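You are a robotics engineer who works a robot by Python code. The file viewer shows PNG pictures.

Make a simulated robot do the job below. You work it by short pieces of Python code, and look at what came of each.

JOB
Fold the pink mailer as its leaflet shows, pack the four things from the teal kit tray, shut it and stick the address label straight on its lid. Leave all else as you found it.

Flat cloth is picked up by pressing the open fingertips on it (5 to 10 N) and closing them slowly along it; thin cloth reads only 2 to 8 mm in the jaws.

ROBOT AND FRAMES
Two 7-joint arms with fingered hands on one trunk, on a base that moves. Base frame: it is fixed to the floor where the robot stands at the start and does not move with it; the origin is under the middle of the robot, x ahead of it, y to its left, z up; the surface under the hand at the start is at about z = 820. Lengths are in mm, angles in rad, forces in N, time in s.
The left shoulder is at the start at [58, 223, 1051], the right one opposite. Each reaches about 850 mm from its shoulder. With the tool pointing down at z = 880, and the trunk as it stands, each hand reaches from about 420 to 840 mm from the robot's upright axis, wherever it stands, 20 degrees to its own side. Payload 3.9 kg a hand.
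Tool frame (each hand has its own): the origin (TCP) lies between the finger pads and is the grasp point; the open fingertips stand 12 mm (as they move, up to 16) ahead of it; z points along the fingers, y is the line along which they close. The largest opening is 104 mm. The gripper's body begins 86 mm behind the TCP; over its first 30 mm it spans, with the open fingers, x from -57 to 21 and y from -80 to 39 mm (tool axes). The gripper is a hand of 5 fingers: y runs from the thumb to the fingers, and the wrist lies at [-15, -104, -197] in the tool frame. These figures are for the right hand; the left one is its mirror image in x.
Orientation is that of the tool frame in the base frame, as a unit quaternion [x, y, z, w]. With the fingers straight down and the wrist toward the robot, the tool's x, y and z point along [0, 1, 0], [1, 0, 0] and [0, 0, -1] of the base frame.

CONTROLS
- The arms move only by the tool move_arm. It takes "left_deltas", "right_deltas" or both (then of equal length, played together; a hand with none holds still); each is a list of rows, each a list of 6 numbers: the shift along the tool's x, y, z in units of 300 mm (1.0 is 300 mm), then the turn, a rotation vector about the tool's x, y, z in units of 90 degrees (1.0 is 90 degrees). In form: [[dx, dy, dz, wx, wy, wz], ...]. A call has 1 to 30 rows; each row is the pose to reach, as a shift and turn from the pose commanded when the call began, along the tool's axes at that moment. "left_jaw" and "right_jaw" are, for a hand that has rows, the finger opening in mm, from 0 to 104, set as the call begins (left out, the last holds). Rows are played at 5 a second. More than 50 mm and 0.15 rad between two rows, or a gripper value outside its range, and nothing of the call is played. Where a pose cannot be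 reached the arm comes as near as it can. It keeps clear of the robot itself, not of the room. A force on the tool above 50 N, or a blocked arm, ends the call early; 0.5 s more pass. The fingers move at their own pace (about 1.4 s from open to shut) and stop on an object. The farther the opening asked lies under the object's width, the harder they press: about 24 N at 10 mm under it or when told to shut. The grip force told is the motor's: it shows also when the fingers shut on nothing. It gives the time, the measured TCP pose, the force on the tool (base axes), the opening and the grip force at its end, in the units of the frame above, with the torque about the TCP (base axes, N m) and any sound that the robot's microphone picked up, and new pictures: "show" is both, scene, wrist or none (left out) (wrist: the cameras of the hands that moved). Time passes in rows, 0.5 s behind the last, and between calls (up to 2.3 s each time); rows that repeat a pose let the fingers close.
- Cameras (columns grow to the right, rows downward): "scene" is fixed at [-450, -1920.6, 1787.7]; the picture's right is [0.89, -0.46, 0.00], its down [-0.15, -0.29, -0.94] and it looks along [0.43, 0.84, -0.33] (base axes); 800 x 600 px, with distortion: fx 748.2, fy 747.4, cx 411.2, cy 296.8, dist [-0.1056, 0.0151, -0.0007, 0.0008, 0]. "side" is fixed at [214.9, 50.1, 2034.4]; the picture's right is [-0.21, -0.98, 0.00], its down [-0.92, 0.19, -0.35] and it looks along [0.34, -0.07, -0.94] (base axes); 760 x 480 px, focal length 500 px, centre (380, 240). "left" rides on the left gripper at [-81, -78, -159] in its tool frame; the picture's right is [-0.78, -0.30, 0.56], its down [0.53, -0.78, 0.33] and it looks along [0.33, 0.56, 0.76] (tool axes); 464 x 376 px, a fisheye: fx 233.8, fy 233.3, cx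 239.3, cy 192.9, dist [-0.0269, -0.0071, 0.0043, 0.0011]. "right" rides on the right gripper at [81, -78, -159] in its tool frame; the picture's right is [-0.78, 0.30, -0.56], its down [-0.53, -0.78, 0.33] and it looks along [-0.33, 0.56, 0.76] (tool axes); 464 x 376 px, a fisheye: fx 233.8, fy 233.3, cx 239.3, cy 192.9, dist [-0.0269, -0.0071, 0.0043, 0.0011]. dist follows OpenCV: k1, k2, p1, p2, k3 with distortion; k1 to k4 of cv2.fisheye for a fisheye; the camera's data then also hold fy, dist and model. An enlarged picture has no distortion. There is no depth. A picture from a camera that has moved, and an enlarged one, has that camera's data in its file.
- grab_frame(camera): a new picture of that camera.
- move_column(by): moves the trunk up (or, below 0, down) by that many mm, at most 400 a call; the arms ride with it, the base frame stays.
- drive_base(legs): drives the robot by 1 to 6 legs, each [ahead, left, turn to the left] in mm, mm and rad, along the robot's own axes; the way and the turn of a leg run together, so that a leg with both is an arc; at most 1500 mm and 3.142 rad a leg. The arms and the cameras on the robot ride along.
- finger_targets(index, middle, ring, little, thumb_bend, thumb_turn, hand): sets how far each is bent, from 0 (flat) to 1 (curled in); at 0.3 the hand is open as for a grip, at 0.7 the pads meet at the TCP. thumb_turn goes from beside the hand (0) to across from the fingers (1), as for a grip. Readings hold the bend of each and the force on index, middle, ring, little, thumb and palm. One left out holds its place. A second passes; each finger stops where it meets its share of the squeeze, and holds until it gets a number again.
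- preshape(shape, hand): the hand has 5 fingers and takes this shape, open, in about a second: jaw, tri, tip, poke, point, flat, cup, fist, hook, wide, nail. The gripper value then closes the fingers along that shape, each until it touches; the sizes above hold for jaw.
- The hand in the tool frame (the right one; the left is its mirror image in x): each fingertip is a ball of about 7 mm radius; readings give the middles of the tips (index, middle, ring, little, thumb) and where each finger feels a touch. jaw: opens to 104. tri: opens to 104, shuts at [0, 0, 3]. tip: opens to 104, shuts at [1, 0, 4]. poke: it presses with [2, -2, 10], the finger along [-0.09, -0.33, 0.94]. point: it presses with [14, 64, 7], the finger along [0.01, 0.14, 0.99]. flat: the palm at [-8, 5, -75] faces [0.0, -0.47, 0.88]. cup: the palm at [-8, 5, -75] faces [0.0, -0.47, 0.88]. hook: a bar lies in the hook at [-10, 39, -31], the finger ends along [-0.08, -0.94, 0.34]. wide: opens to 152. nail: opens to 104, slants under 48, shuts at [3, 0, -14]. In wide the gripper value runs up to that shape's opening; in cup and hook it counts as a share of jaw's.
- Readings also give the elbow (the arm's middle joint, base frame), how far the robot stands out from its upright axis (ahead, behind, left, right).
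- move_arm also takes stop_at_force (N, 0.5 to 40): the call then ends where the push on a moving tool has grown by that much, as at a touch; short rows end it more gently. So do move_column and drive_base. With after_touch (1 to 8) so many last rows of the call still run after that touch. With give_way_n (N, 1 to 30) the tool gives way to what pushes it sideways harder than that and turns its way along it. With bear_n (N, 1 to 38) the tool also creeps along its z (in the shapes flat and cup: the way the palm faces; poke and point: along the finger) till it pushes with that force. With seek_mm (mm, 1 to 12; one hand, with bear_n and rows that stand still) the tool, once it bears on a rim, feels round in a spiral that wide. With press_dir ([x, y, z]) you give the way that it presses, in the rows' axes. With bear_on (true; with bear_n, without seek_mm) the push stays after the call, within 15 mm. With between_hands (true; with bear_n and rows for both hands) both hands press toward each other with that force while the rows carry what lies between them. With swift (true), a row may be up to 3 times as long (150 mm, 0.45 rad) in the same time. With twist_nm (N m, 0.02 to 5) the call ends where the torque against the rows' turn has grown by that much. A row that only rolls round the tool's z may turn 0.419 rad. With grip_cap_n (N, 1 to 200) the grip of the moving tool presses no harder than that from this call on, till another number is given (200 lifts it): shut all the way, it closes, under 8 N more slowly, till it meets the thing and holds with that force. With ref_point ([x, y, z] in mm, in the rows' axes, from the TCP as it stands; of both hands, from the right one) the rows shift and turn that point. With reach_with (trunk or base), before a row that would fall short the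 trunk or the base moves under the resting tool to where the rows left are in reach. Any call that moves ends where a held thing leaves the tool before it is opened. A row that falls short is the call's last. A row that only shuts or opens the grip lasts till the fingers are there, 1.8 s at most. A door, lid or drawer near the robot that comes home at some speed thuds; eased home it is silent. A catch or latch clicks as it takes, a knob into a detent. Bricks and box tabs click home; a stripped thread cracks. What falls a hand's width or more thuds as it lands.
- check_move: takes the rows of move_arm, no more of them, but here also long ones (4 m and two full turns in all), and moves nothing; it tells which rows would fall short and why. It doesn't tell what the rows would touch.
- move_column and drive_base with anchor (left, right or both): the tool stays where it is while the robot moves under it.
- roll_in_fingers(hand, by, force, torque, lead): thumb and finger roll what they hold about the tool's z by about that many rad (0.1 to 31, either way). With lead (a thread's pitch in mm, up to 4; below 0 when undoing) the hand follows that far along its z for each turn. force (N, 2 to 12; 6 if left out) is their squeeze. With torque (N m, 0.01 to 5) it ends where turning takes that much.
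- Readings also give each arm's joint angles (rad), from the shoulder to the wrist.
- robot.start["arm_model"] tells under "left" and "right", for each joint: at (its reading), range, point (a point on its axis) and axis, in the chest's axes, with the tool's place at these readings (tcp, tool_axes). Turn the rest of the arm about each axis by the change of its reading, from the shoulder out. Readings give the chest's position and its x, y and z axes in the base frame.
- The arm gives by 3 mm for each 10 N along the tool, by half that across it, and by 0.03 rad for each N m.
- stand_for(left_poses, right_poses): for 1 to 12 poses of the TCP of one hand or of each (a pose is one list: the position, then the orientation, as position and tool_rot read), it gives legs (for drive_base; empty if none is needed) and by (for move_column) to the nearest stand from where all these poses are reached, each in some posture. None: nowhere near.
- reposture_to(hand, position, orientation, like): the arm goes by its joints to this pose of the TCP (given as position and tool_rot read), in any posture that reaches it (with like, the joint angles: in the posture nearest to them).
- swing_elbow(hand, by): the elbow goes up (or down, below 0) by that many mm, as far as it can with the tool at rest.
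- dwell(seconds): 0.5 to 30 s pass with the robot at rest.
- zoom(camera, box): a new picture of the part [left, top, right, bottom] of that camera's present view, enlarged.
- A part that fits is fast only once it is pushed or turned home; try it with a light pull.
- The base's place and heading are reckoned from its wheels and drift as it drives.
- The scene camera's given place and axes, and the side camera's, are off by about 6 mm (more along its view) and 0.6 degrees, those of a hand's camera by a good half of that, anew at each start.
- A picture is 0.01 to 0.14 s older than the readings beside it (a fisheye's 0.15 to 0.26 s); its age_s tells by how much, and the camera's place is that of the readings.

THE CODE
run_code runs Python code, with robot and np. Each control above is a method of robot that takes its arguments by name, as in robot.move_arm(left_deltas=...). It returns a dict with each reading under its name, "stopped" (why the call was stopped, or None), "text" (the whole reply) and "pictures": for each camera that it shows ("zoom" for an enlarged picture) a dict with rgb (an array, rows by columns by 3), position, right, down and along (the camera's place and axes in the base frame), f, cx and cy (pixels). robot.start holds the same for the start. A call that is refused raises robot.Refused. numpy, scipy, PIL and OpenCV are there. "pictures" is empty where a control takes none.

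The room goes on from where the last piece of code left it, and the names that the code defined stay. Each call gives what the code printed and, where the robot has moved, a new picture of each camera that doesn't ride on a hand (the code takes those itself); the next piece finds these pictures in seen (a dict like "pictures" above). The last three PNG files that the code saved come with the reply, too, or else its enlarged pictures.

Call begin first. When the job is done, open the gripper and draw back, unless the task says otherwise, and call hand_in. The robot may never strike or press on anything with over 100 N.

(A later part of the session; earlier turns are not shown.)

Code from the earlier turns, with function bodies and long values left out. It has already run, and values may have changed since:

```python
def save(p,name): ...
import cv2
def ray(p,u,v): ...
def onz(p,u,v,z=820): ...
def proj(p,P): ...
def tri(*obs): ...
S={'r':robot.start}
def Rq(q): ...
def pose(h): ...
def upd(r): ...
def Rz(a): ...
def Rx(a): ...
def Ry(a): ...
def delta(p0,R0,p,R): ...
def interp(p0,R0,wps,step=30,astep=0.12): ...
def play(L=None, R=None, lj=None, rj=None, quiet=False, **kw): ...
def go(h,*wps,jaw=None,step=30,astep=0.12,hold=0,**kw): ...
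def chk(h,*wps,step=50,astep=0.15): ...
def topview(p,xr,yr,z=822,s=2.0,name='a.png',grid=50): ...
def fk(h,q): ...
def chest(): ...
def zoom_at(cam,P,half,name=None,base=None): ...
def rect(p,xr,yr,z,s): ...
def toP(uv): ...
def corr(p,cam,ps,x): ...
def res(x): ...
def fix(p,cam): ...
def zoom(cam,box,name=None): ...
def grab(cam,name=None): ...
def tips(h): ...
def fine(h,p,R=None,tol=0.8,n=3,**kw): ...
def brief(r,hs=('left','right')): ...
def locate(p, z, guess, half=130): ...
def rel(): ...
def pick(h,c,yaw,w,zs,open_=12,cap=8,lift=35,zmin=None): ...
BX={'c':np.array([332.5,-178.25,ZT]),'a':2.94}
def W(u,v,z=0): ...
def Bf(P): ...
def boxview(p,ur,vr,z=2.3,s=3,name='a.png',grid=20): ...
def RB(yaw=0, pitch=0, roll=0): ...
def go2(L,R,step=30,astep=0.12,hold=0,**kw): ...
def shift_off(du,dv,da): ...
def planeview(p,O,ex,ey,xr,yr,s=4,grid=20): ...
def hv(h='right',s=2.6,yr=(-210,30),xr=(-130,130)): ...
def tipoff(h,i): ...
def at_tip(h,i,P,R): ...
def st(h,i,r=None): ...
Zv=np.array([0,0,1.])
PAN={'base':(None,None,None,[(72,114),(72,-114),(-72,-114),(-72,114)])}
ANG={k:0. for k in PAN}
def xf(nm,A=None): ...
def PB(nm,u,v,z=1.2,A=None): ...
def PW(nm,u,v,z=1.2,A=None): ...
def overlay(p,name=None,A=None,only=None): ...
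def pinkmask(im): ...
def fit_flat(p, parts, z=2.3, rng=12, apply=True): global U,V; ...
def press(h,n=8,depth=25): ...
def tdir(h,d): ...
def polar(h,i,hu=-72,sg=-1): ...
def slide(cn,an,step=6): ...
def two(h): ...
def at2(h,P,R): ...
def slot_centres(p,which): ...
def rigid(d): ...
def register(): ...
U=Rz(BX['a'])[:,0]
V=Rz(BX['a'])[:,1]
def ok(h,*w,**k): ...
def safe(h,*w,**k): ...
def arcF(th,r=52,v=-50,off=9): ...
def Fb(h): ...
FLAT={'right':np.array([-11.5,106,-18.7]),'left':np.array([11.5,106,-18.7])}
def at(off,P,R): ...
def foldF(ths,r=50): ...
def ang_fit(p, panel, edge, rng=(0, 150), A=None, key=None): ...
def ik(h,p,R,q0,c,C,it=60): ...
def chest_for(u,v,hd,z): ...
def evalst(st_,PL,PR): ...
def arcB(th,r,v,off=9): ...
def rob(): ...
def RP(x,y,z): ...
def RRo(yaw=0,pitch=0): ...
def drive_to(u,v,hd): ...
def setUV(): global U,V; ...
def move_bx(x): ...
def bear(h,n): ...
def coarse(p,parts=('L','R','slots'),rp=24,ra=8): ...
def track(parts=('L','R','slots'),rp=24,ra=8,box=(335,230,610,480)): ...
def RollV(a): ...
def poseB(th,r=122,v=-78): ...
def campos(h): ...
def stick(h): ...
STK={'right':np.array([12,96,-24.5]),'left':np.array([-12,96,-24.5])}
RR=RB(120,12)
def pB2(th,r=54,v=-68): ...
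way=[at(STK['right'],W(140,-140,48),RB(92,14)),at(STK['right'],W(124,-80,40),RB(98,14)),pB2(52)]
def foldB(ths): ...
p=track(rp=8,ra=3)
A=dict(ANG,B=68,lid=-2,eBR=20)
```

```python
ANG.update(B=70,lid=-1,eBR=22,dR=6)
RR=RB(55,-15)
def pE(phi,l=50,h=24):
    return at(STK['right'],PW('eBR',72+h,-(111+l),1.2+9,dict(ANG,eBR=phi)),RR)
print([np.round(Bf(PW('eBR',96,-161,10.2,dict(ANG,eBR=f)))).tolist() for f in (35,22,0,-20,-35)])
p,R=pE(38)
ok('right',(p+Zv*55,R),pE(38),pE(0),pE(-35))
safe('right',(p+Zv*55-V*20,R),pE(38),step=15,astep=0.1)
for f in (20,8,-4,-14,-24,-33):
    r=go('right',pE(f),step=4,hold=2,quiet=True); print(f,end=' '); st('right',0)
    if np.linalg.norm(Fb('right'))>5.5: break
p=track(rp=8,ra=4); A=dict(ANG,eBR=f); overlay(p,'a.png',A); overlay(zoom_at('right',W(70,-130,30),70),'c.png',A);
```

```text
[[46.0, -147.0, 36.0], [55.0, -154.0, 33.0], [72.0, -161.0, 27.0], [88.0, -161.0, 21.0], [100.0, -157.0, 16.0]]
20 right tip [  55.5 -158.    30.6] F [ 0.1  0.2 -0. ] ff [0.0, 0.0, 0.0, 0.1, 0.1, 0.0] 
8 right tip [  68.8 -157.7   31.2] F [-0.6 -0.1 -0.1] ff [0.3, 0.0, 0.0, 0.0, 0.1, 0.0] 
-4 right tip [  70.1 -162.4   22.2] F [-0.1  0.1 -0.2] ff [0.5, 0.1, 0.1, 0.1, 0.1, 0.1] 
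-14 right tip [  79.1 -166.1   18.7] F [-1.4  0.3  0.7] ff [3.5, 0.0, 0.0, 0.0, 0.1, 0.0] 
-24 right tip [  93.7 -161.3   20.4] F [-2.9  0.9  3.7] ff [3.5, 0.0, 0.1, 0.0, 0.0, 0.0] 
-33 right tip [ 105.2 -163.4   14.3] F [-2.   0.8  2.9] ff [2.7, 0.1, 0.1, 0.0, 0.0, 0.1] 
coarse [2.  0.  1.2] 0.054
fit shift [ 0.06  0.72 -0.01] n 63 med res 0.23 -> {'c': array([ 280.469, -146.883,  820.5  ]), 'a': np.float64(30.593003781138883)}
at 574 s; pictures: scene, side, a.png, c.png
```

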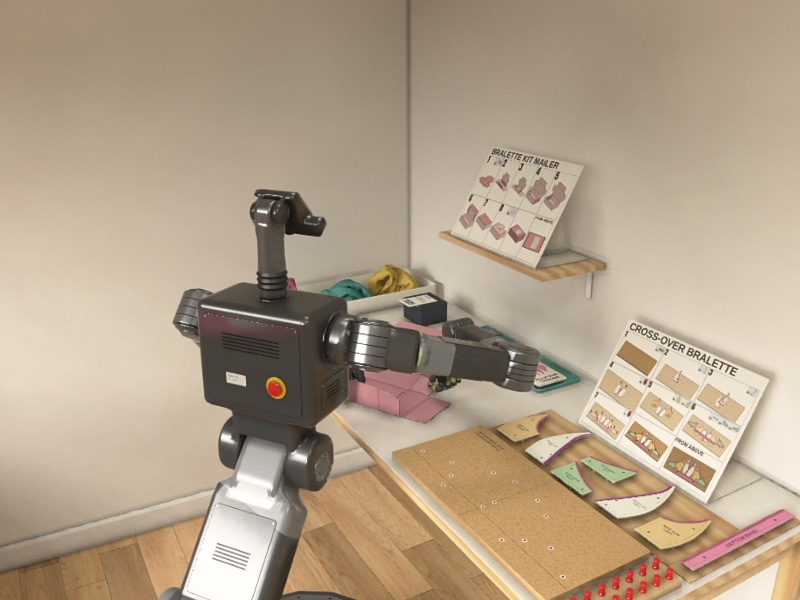

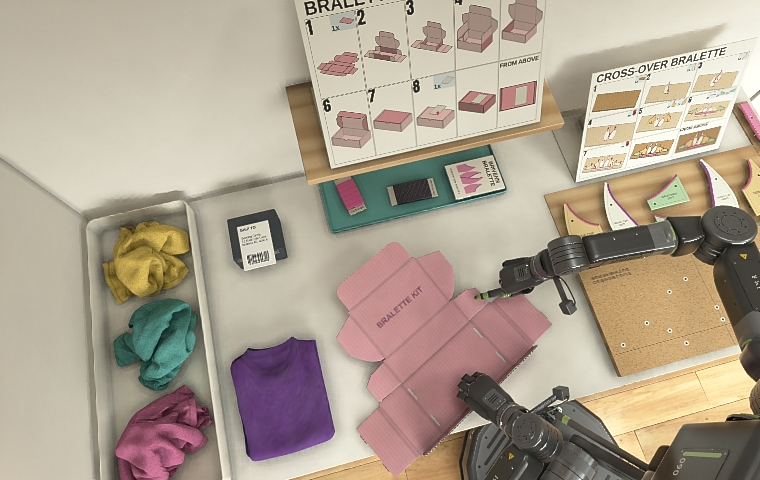

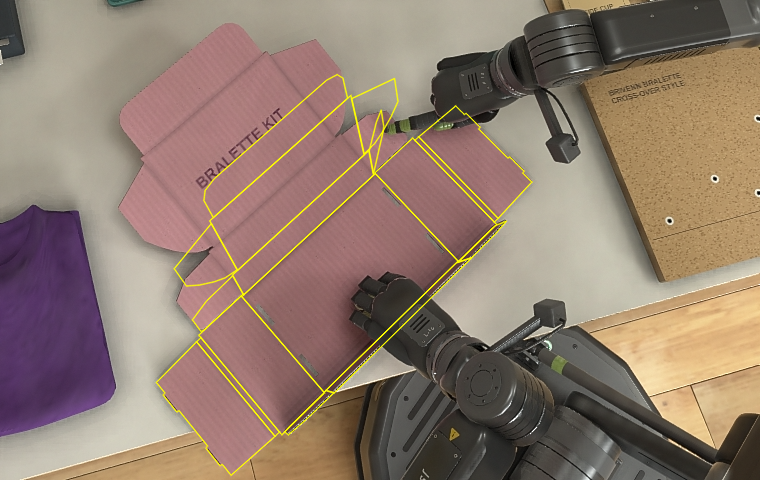

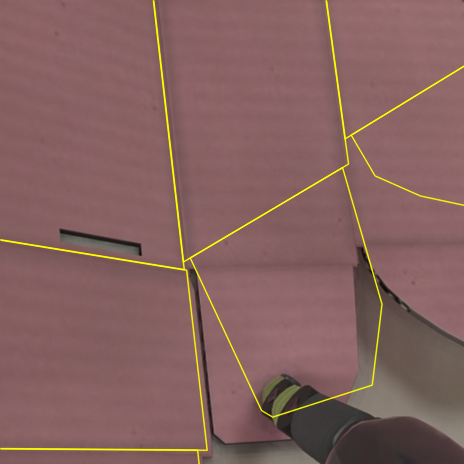

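```python
safe('right',pE(-14),pE(8),pE(30),step=4); p,R=pose('right'); safe('right',(p+Zv*50-V*60,R),step=12)
p=track(rp=8,ra=3); A=dict(ANG,B=52,lid=-3,eBR=22); overlay(p,'a.png',A); overlay(zoom_at('right',W(80,-110,40),80),'c.png',A);overlay(zoom('scene',[320,280,500,450]),'b.png',A);
```

```text
coarse [-2.  0.  0.] 0.058
fit shift [ 0.8  -0.06 -0.22] n 67 med res 0.22 -> {'c': array([ 279.465, -147.544,  820.5  ]), 'a': np.float64(30.37032006862418)}
at 581 s; pictures: scene, side, a.png, c.png, b.png
```

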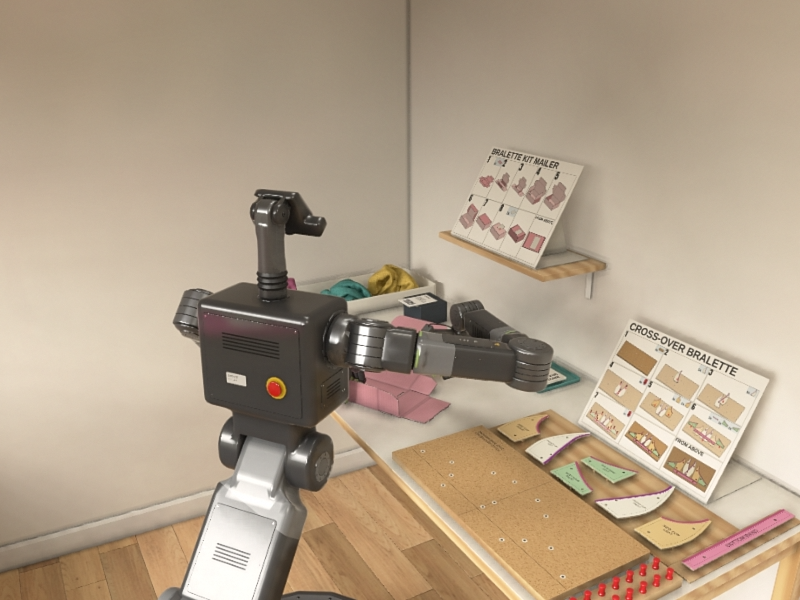

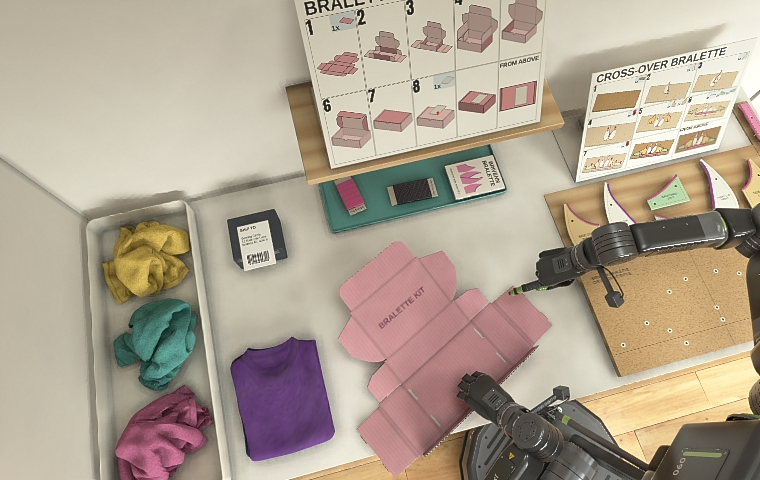

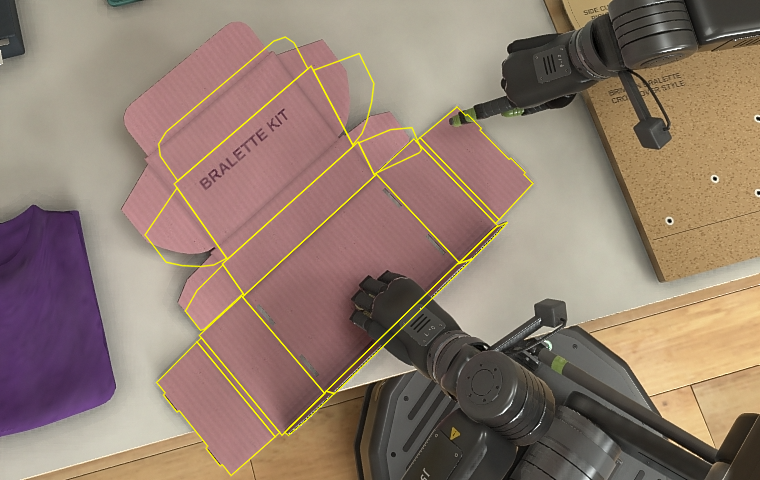

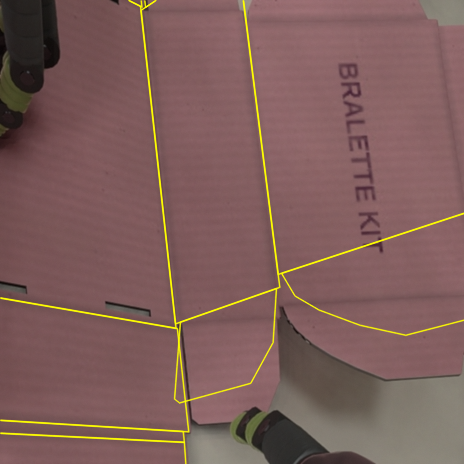

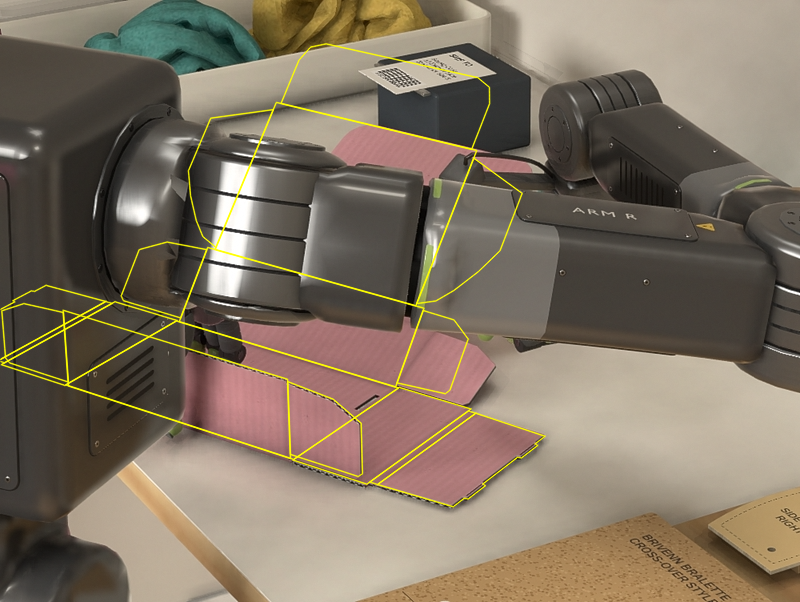

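```python
def render(p,A):
    m=np.zeros(p['rgb'].shape[:2],np.uint8)
    for nm,(par,hp,ax,poly) in PAN.items():
        R,t=xf(nm,A); P=(np.array([[a,b,1.2] for a,b in poly])@R.T+t)@Rz(BX['a']).T+BX['c']
        if np.any((P-p['position'])@p['along']<15): continue
        cv2.fillPoly(m,[np.round(proj(p,P)*16).astype(np.int32)],1,cv2.LINE_8,4)
    return m
def evid(p):
    f=p['rgb'].astype(float); pm=pinkmask(p['rgb']); br=f.mean(2)
    pink=(pm>0.06)&(f[...,2]>f[...,1]-12)&(pm<0.22); bg=(~pink)&(br>105)
    return pink.astype(np.float32)-bg.astype(np.float32)
def fit_angles(ps,keys,span=30,A=None):
    A=dict(A or ANG); E=[evid(p) for p in ps]
    sc=lambda A: sum(float((render(p,A)*e).sum())/(p['f']/np.linalg.norm(p['position']-BX['c']))**2 for p,e in zip(ps,E))
    child={'B':'lid','lid':'tuck','sL':'iL','sR':'iR'}
    for stp,n in ((span/6,6),(2,4),(1,3),(0.5,3)):
        for rep in range(2):
            for k in keys:
                A=max((dict(A,**{k:A[k]+stp*i}) for i in sorted(range(-n,n+1),key=abs)),key=sc)
                if child.get(k) in keys: A=max((dict(A,**{k:A[k]+stp*i,child[k]:A[child[k]]-stp*i*1.3}) for i in sorted(range(-n,n+1),key=abs)),key=sc)
    print({k:round(float(A[k]),1) for k in keys}); return A
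pr=zoom_at('right',W(120,-80,40),120); ps=zoom('scene',[320,280,500,450])
A=fit_angles([p,pr,ps],['B','lid','tuck','eBR','dR','eBL','dL'],A=dict(ANG,B=33,lid=-10,eBR=2))
ANG.update(A); overlay(p,'a.png'); overlay(pr,'c.png'); overlay(ps,'b.png');
```

```text
{'B': 24.0, 'lid': -0.8, 'tuck': 1.8, 'eBR': -1.5, 'dR': 7.5, 'eBL': 0.5, 'dL': 20.5}
at 581 s; pictures: a.png, c.png, b.png
```

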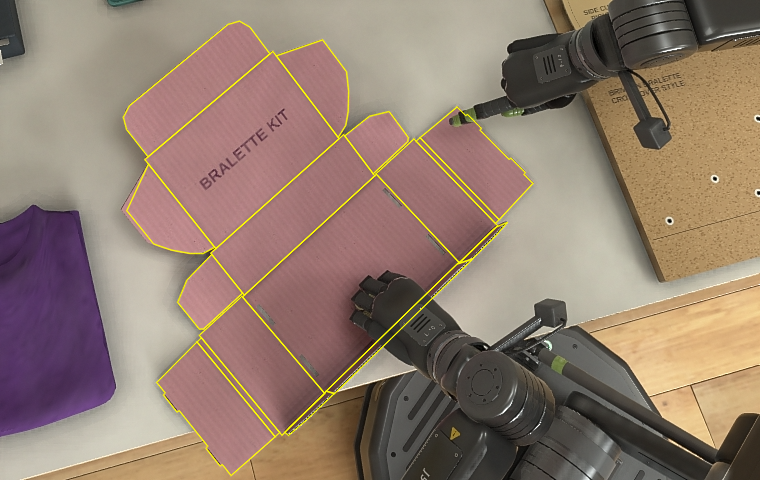

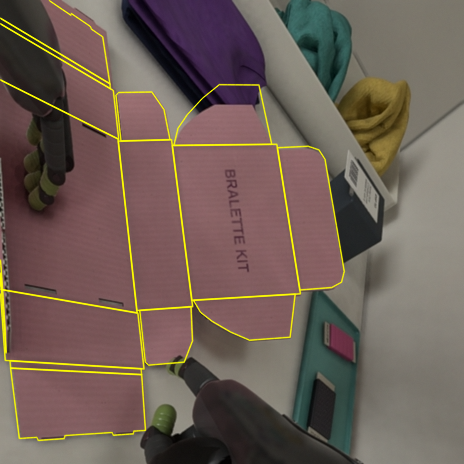

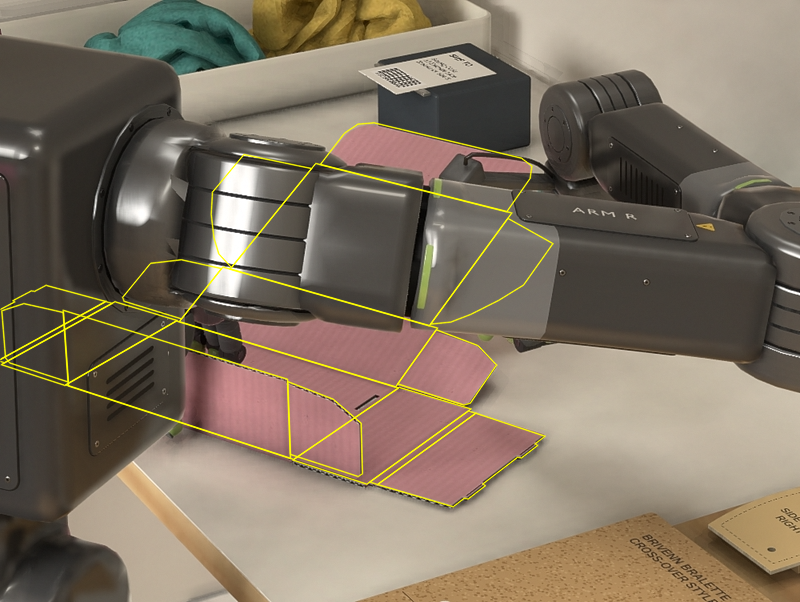

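```python
ANG['dL']=0
def evid(p):
    f=p['rgb'].astype(float); pm=pinkmask(p['rgb']); br=f.mean(2)
    pink=(pm>0.06)&(f[...,2]>f[...,1]-12)&(f[...,2]<f[...,1]+0.3*(f[...,0]-f[...,1])+4)&(pm<0.22); purple=(f[...,2]>f[...,0]+5)&(f[...,2]>f[...,1]+20)
    bg=(~pink)&((br>105)|purple)
    return pink.astype(np.float32)-bg.astype(np.float32)
bear('left',24)
p,R=pose('right'); safe('right',(p+Zv*40-V*30,R))
upd(robot.preshape(shape='flat',hand='right')); upd(robot.dwell(seconds=2))
R1=RollV(14)@RB(82,21)
safe('right',at(FLAT['right'],W(185,-225,60),RB(80,15)),at(FLAT['right'],W(192,-200,22),R1),step=15,astep=0.1)
r=safe('right',poseB(9),step=8,stop_at_force=3); st('right',1)
for th in (20,32,44,56,68,80,90,97):
    r=go('right',poseB(th),step=6,astep=0.06,hold=2,quiet=True); st('right',1)
    if r['stopped'] or np.linalg.norm(Fb('right'))>5: break
p=track(rp=8,ra=3); pr=zoom_at('right',W(60,-80,70),120); ps=zoom('scene',[320,280,500,450])
A=fit_angles([p,pr,ps],['B','lid'],A=dict(ANG,B=98,lid=12)); overlay(p,'a.png',A); overlay(pr,'c.png',A);
```

```text
left p [ 233.  -191.7  834.5] q [0.5   0.866 0.003 0.007] F [ 4.1  2.5 22.1] w 35.3 g 0.0 ff [21.4, 2.5, 0.0, 0.0, 0.1, 0.1]
tips [[-35.3, -21.1, 10.7], [-37.7, -3.0, 10.5], [-89.3, -14.6, 11.2]]
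right tip [190.8 -79.6  19.1] F [ 0.5 -0.3 -0.4] ff [0.0, 0.0, 0.0, 0.0, 0.0, 0.1] 
right tip [184.7 -77.9  43.6] F [0. 0. 0.] ff [0.3, 0.0, 0.0, 0.0, 0.0, 0.0] 
right tip [174.9 -76.8  66. ] F [ 0.2 -0.3 -0.5] ff [0.0, 0.1, 0.0, 0.0, 0.0, 0.0] 
right tip [159.1 -78.3  84.9] F [ 0.6 -0.1 -0.8] ff [0.9, 0.0, 0.0, 0.1, 0.0, 0.0] 
right tip [138.8 -77.5 102.8] F [ 0.9 -0.6 -0.8] ff [1.5, 0.0, 0.0, 0.0, 0.2, 0.1] 
right tip [114.  -77.4 114.6] F [ 1.1  0.1 -1.2] ff [1.5, 0.0, 0.0, 0.0, 0.0, 0.2] 
right tip [ 92.3 -77.8 123.3] F [ 1.6 -0.4 -0.1] ff [1.5, 0.1, 0.0, 0.0, 0.0, 0.0] 
right tip [ 66.8 -78.3 122.5] F [1.4 0.2 0.2] ff [1.5, 0.0, 0.0, 0.0, 0.0, 0.0] 
right tip [ 54.3 -77.7 123.7] F [ 2.8 -0.7 -0.4] ff [2.0, 0.1, 0.0, 0.0, 0.8, 0.1] 
coarse [0. 0. 0.] 0.032
fit shift [-0.37 -0.09 -0.02] n 41 med res 0.2 -> {'c': array([ 279.187, -147.81 ,  820.5  ]), 'a': np.float64(30.35021490507796)}
{'B': 107.0, 'lid': 3.8}
at 612 s; pictures: scene, side, a.png, c.png
```

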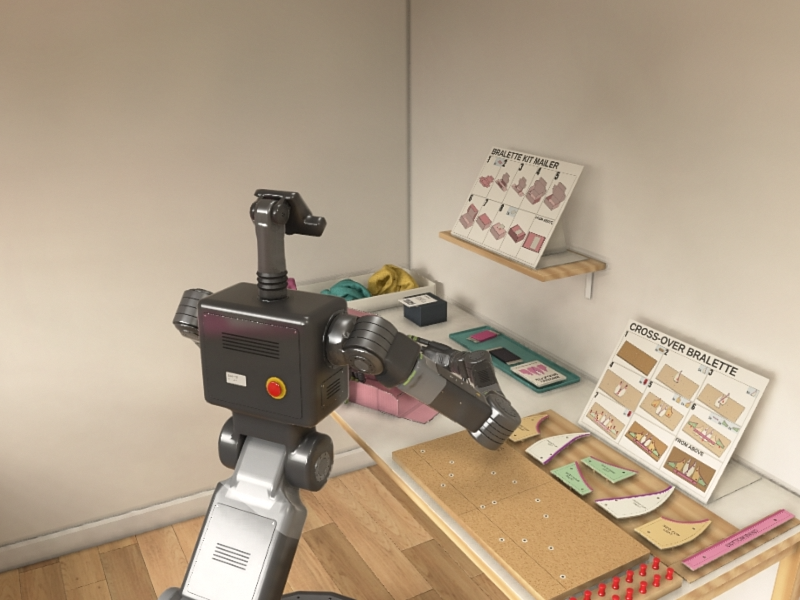

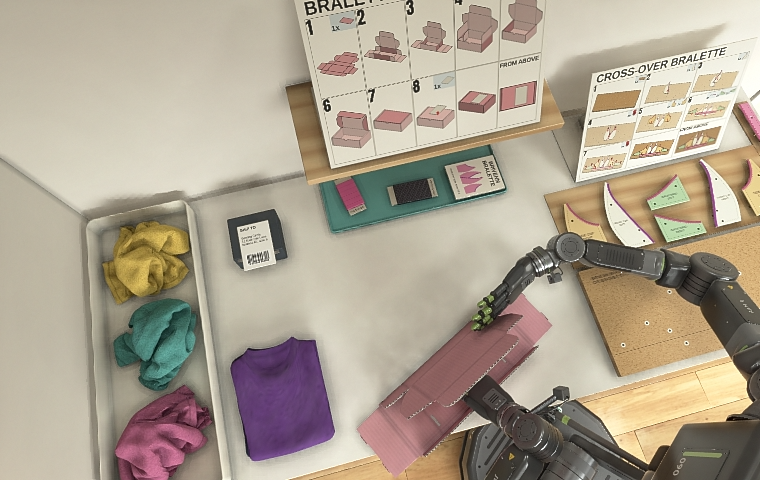

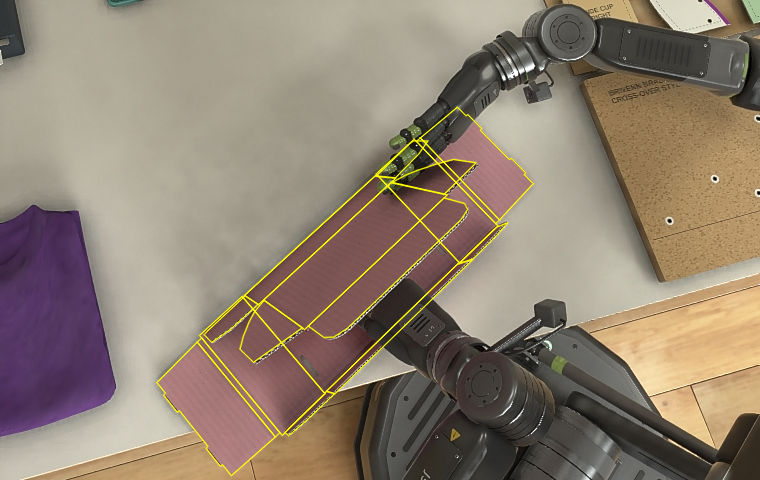

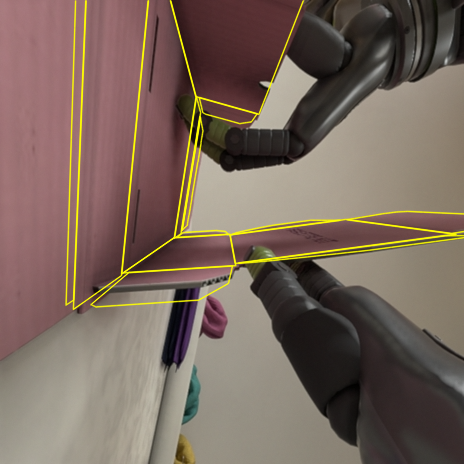

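```python
def poseB3(th,v=-78):
    r=np.interp(th,[97,115],[122,132]); roll=np.interp(th,[97,118],[65,82]); t=np.radians(th)
    return at(FLAT['right'],W(72+r*np.cos(t),v,1.2+r*np.sin(t)),RollV(roll)@RB(np.interp(th,[97,110],[92,95]),36))
for th in (97,105,112,118):
    p_,R_=poseB3(th); print(th,Bf(p_+R_@[81,-78,-159]),Bf(p_+R_@[42,56,-47]))
ok('right',poseB3(105),poseB3(118))
for th in (103,109,114):
    r=go('right',poseB3(th),step=4,astep=0.05,hold=2,quiet=True); st('right',1); print('  L',np.round(Fb('left'),1),r['right_elbow'])
    if r['stopped'] or np.linalg.norm(Fb('right'))>5: break
p=zoom('side',(335,230,610,480)); pr=zoom_at('right',W(40,-80,60),120); ps=zoom('scene',[320,280,500,450])
A=fit_angles([p,pr,ps],['B','lid','eBR'],A=dict(ANG,B=122,lid=4,eBR=4)); overlay(p,'a.png',A); overlay(pr,'c.png',A); save(pr,'b.png')
```

```text
97 [  16.624 -312.413   48.087] [  41.263 -136.918   72.894]
105 [   9.807 -315.009   52.239] [  29.689 -138.545   74.29 ]
112 [   1.939 -316.507   53.052] [  18.755 -139.531   73.488]
118 [  -5.289 -316.507   47.208] [   9.736 -139.531   68.994]
right tip [ 39.9 -78.1 123.1] F [ 2.8 -0.9 -0.2] ff [2.5, 0.0, 0.0, 0.0, 1.5, 0.0] 
  L [ 2.2  0.9 24.6] [356.0, -711.6, 972.9]
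right tip [ 29.  -77.1 121.5] F [ 3.7 -2.  -1.8] ff [1.6, 0.1, 0.1, 0.1, 3.5, 0.0] 
  L [ 1.6  1.6 24.5] [355.3, -721.2, 975.3]
right tip [ 14.  -78.6 118.9] F [ 4.8 -3.4 -4.7] ff [2.0, 0.1, 0.0, 0.0, 6.8, 0.1] 
  L [-1.1  1.5 25. ] [348.8, -732.8, 974.9]
{'B': 123.0, 'lid': 1.4, 'eBR': 3.0}
at 617 s; pictures: scene, side, a.png, c.png, b.png
```

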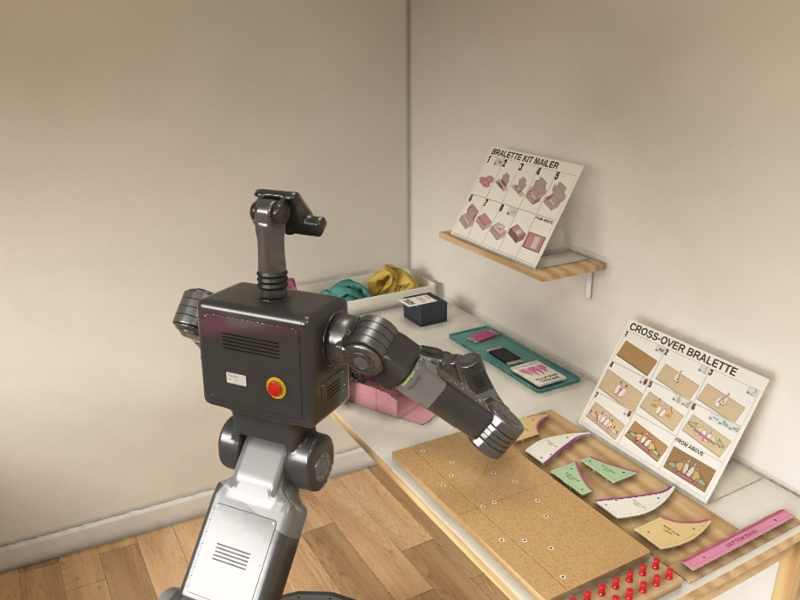

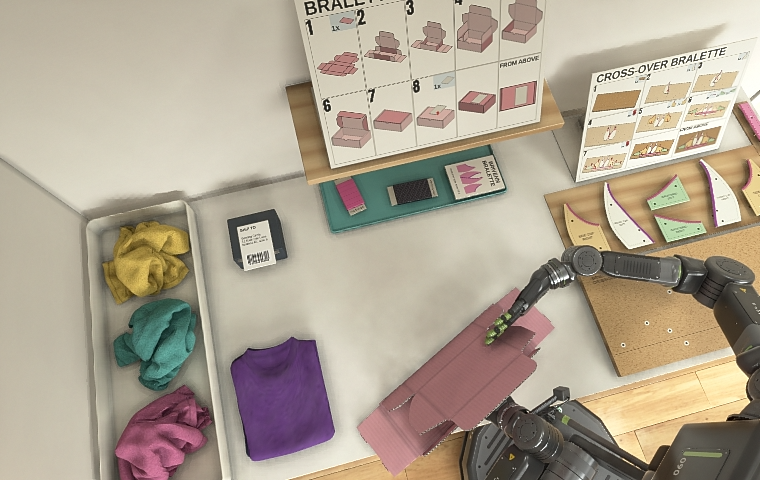

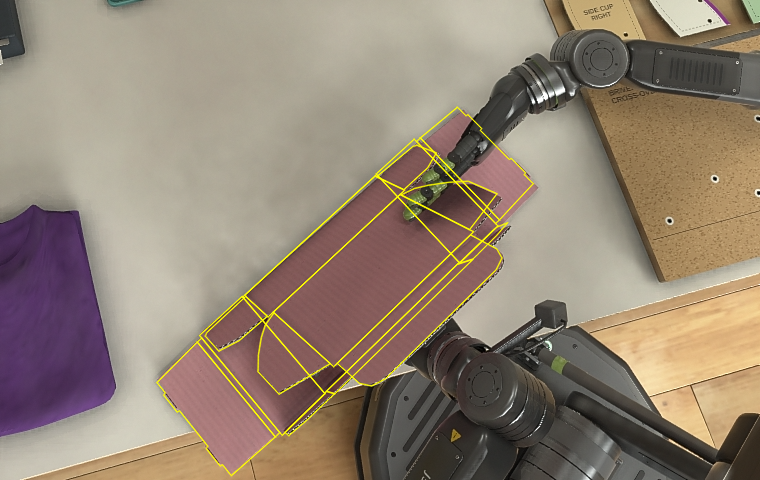

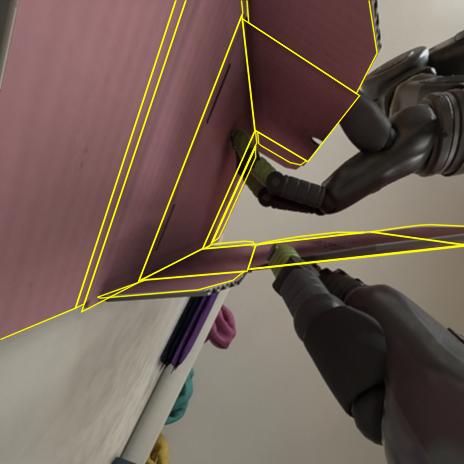

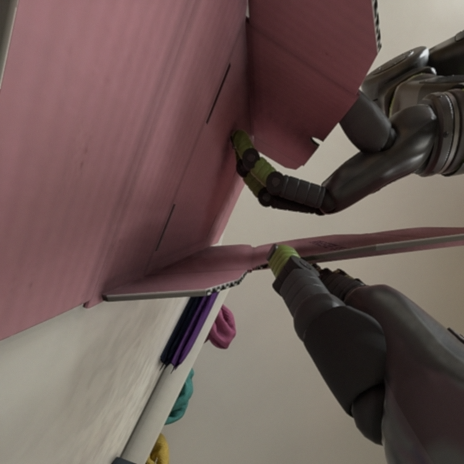

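```python
safe('right',poseB3(105),poseB3(97),poseB(85),poseB(72),poseB(62),step=6,astep=0.06); st('right',1)
p_,R_=pose('right'); safe('right',(p_-V*110+U*10,R_),step=15)
safe('right',at(FLAT['right'],W(130,-220,110),RB(85,5)),step=20,astep=0.1)
p=track(rp=8,ra=3); pr=zoom_at('right',W(40,-80,80),120); ps=zoom('scene',[320,260,500,450])
A=fit_angles([p,pr,ps],['B','lid','eBR','dR','tuck','F'],A=dict(ANG,B=88,lid=0,eBR=2)); ANG.update(A); overlay(p,'a.png'); overlay(pr,'c.png'); overlay(ps,'b.png');
```

```text
right tip [125.9 -77.5 112. ] F [-0.8 -0.2  0.9] ff [0.0, 0.0, 0.1, 0.0, 0.0, 0.0] 
coarse [-2.  0.  0.] 0.053
fit shift [ 1.07  0.82 -0.17] n 74 med res 0.18 -> {'c': array([ 277.967, -147.57 ,  820.5  ]), 'a': np.float64(30.17783638821252)}
{'B': 89.5, 'lid': 4.0, 'eBR': 4.0, 'dR': 21.5, 'tuck': -2.1, 'F': 90.0}
at 626 s; pictures: scene, side, a.png, c.png, b.png
```

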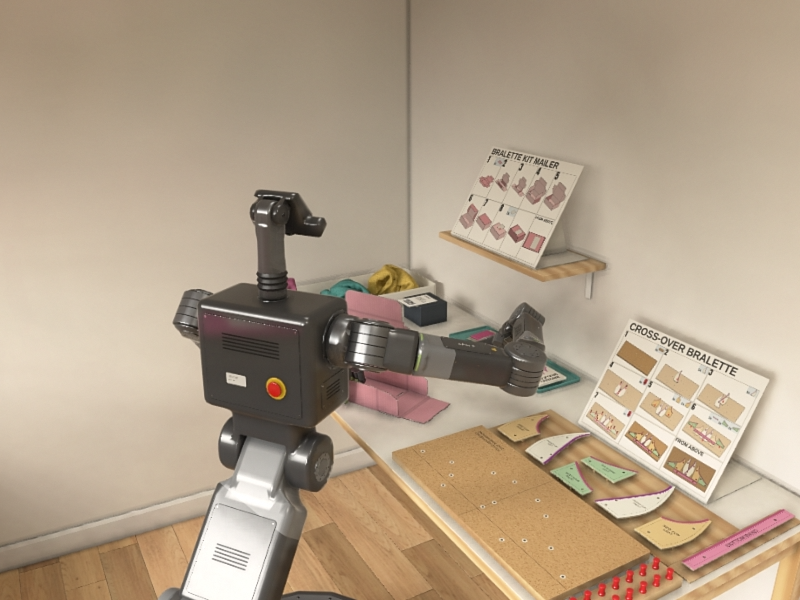

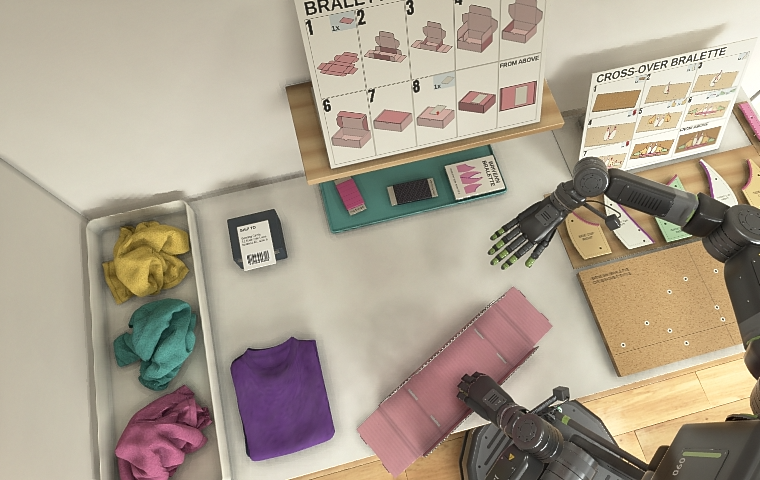

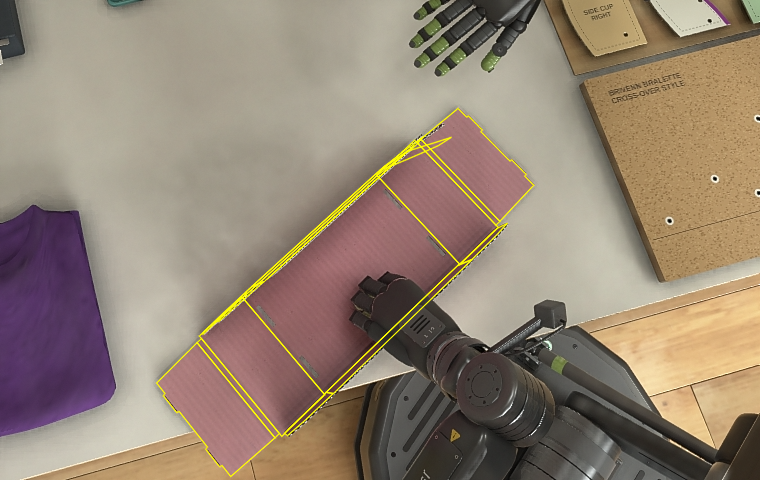

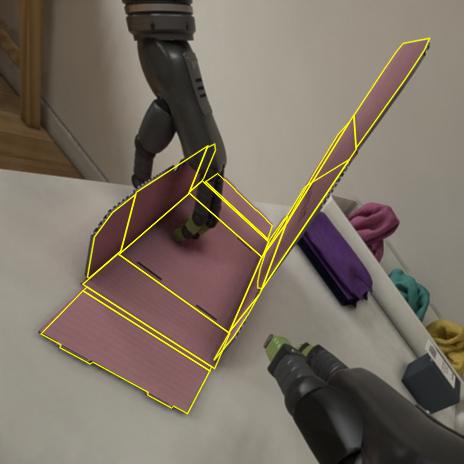

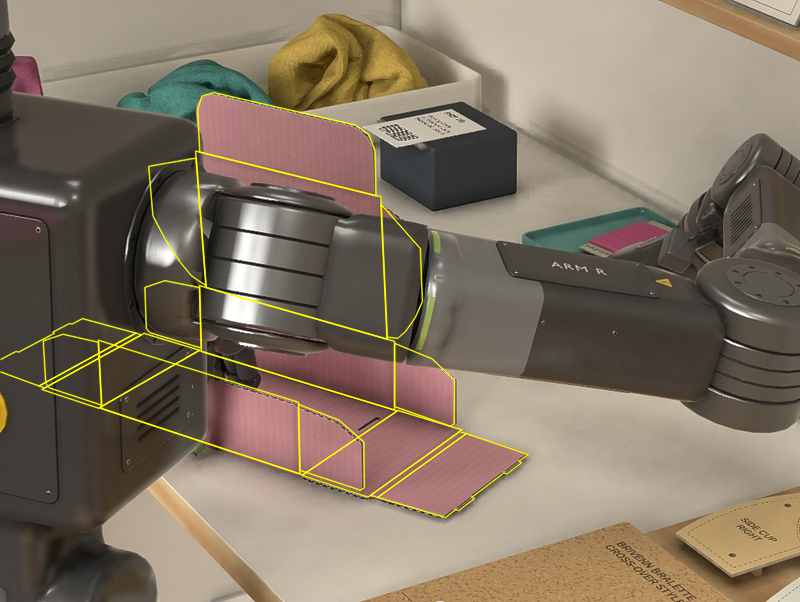

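```python
ANG.update(dR=3,lid=3,tuck=0)
stick('right'); bear('left',18)
def ear_tip(sg,sd,phi,l=46,z=19):
    f=np.radians(phi); return W(sg*(72-l*np.sin(f)+9*np.cos(f)),sd*(111+l*np.cos(f)+9*np.sin(f)),z)
def ear_ang(h,sg,sd):
    b=Bf(tips(h)[0]); a,c=72-sg*b[0],sd*b[1]-111; return np.degrees(np.arctan2(a,c)+np.arcsin(9/np.hypot(a,c)))
def fold_ear(h,sg,sd,Rf,phis):
    for f in phis:
        r=go(h,at(STK[h],ear_tip(sg,sd,f),Rf(f)),step=4,hold=2,quiet=True); print(f,round(ear_ang(h,sg,sd)),end=' '); st(h,0)
        if r['stopped'] or np.linalg.norm(Fb(h))>4.5: print('HALT'); break
Rf=lambda f: RB(np.interp(f,[0,100],[98,88]),-8)
ok('right',at(STK['right'],W(100,-200,40),Rf(0)),*[at(STK['right'],ear_tip(1,-1,f),Rf(f)) for f in (-12,30,60,90,120)])
safe('right',at(STK['right'],W(100,-200,40),Rf(0)),at(STK['right'],ear_tip(1,-1,-12),Rf(0)),step=15)
fold_ear('right',1,-1,Rf,(10,25,40,55,70,85,100,112,121))
p=zoom_at('side',W(0,-110,30),65); pr=zoom_at('right',W(30,-110,30),80)
overlay(p,'a.png',dict(ANG,eBR=120)); overlay(pr,'b.png',dict(ANG,eBR=120));
```

```text
[[12.0, 96.1, -24.9], [-10.6, -12.3, -52.4], [-23.2, -10.3, -61.9], [-42.0, -11.2, -66.8], [12.2, 36.2, -34.6]] [0.0, 0.97, 1.0, 1.0, 1.0, 0.93]
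left p [ 230.1 -191.1  834.5] q [ 0.5    0.866 -0.003  0.001] F [-0.2  2.4 18.6] w 36.6 g 0.1 ff [12.7, 3.9, 0.0, 0.0, 0.0, 0.2]
tips [[-38.3, -19.7, 10.0], [-37.9, -3.1, 10.0], [-90.2, -13.6, 11.6]]
10 7 right tip [  75.7 -157.    21.6] F [ 0.3 -0.2 -0.2] ff [0.3, 0.0, 0.0, 0.0, 0.0, 0.0] 
25 22 right tip [  63.3 -157.3   16.7] F [ 0.9 -0.1 -0.1] ff [0.9, 0.0, 0.0, 0.0, 0.0, 0.0] 
40 28 right tip [  56.3 -160.    16.1] F [ 0.6 -0.7  0.3] ff [0.1, 0.0, 0.1, 0.1, 0.0, 0.0] 
55 61 right tip [  32.2 -143.    21.1] F [ 0.6 -1.  -0.6] ff [0.8, 0.1, 0.0, 0.1, 0.1, 0.0] 
70 71 right tip [  30.9 -135.1   18.7] F [ 0.3 -0.7  0. ] ff [0.9, 0.1, 0.0, 0.1, 0.1, 0.0] 
85 86 right tip [  34.6 -122.7   19.3] F [ 0.1 -0.8 -0.1] ff [0.5, 0.1, 0.0, 0.1, 0.0, 0.1] 
100 93 right tip [  19.7 -117.6   13.6] F [-0.1 -0.3  0.3] ff [0.6, 0.1, 0.1, 0.0, 0.0, 0.0] 
112 105 right tip [  31.4 -109.6   13.8] F [-0.3 -0.8 -0. ] ff [0.5, 0.0, 0.1, 0.0, 0.0, 0.0] 
121 110 right tip [  20.4 -101.4   17. ] F [-0.5 -0.4  0.3] ff [0.4, 0.0, 0.1, 0.1, 0.1, 0.1]
at 657 s; pictures: scene, side, a.png, b.png
```

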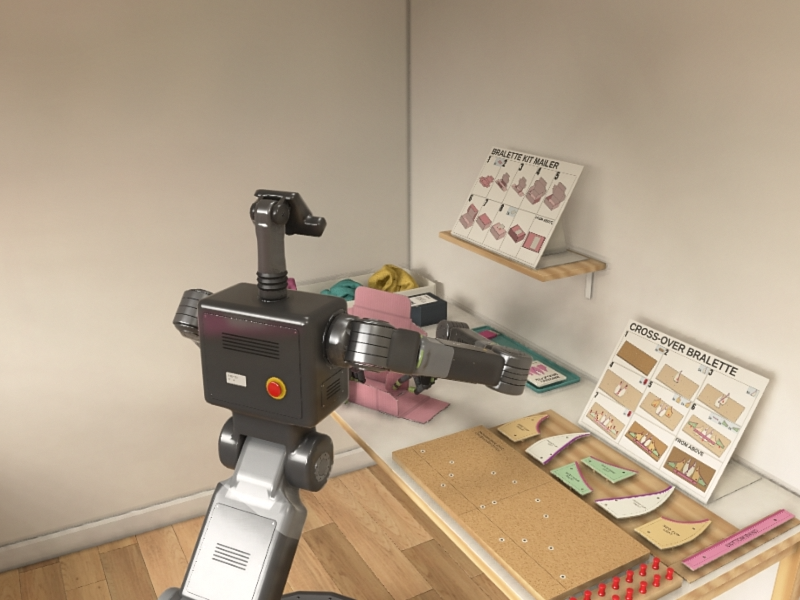

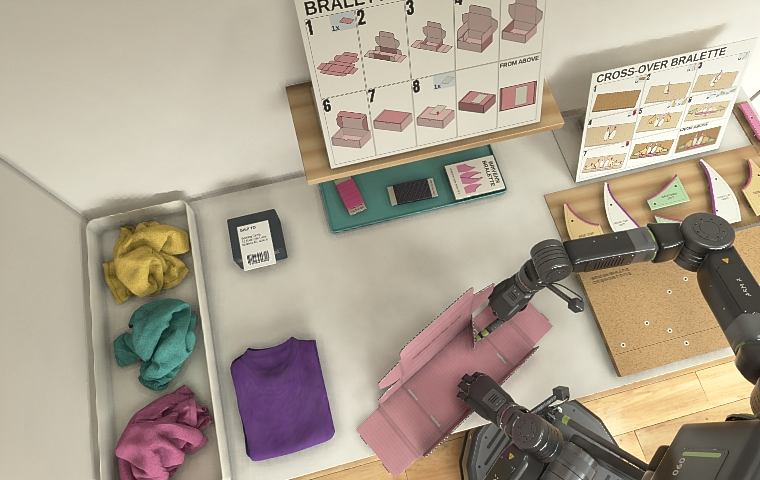

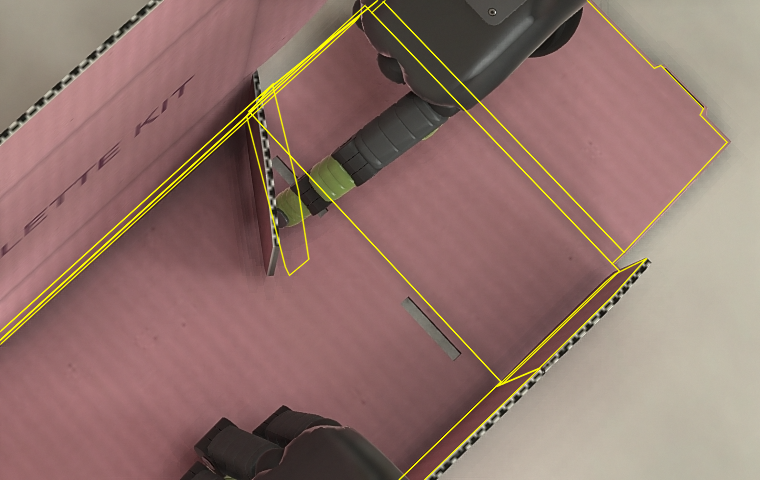

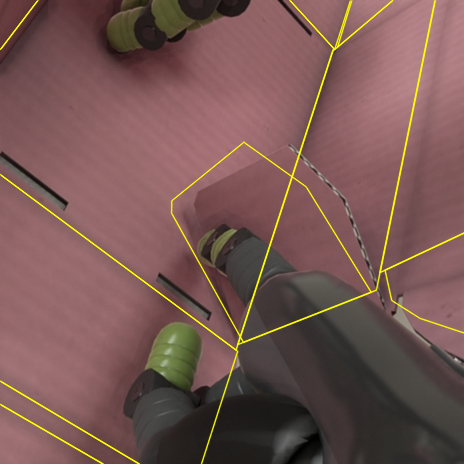

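```python
print(pose('right')[0]-at(STK['right'],ear_tip(1,-1,121),Rf(121))[0], S['r']['right_fingertips'][0])
safe('right',*[at(STK['right'],ear_tip(1,-1,f),Rf(f)) for f in (100,75)],at(STK['right'],W(20,-200,40),Rf(90)),step=8)
p=zoom_at('side',W(0,-60,60),85); pr=zoom_at('right',W(30,-90,60),110); ps=zoom('scene',[320,260,500,450])
A=fit_angles([p,pr,ps],['B','lid'],A=dict(ANG,eBR=90)); overlay(p,'a.png',A); overlay(pr,'b.png',A); overlay(ps,'c.png',A);
```

```text
[-0.161 -1.99   0.801] [18.4, 91.5, -21.0]
{'B': 79.0, 'lid': 2.7}
at 660 s; pictures: scene, side, a.png, b.png, c.png
```

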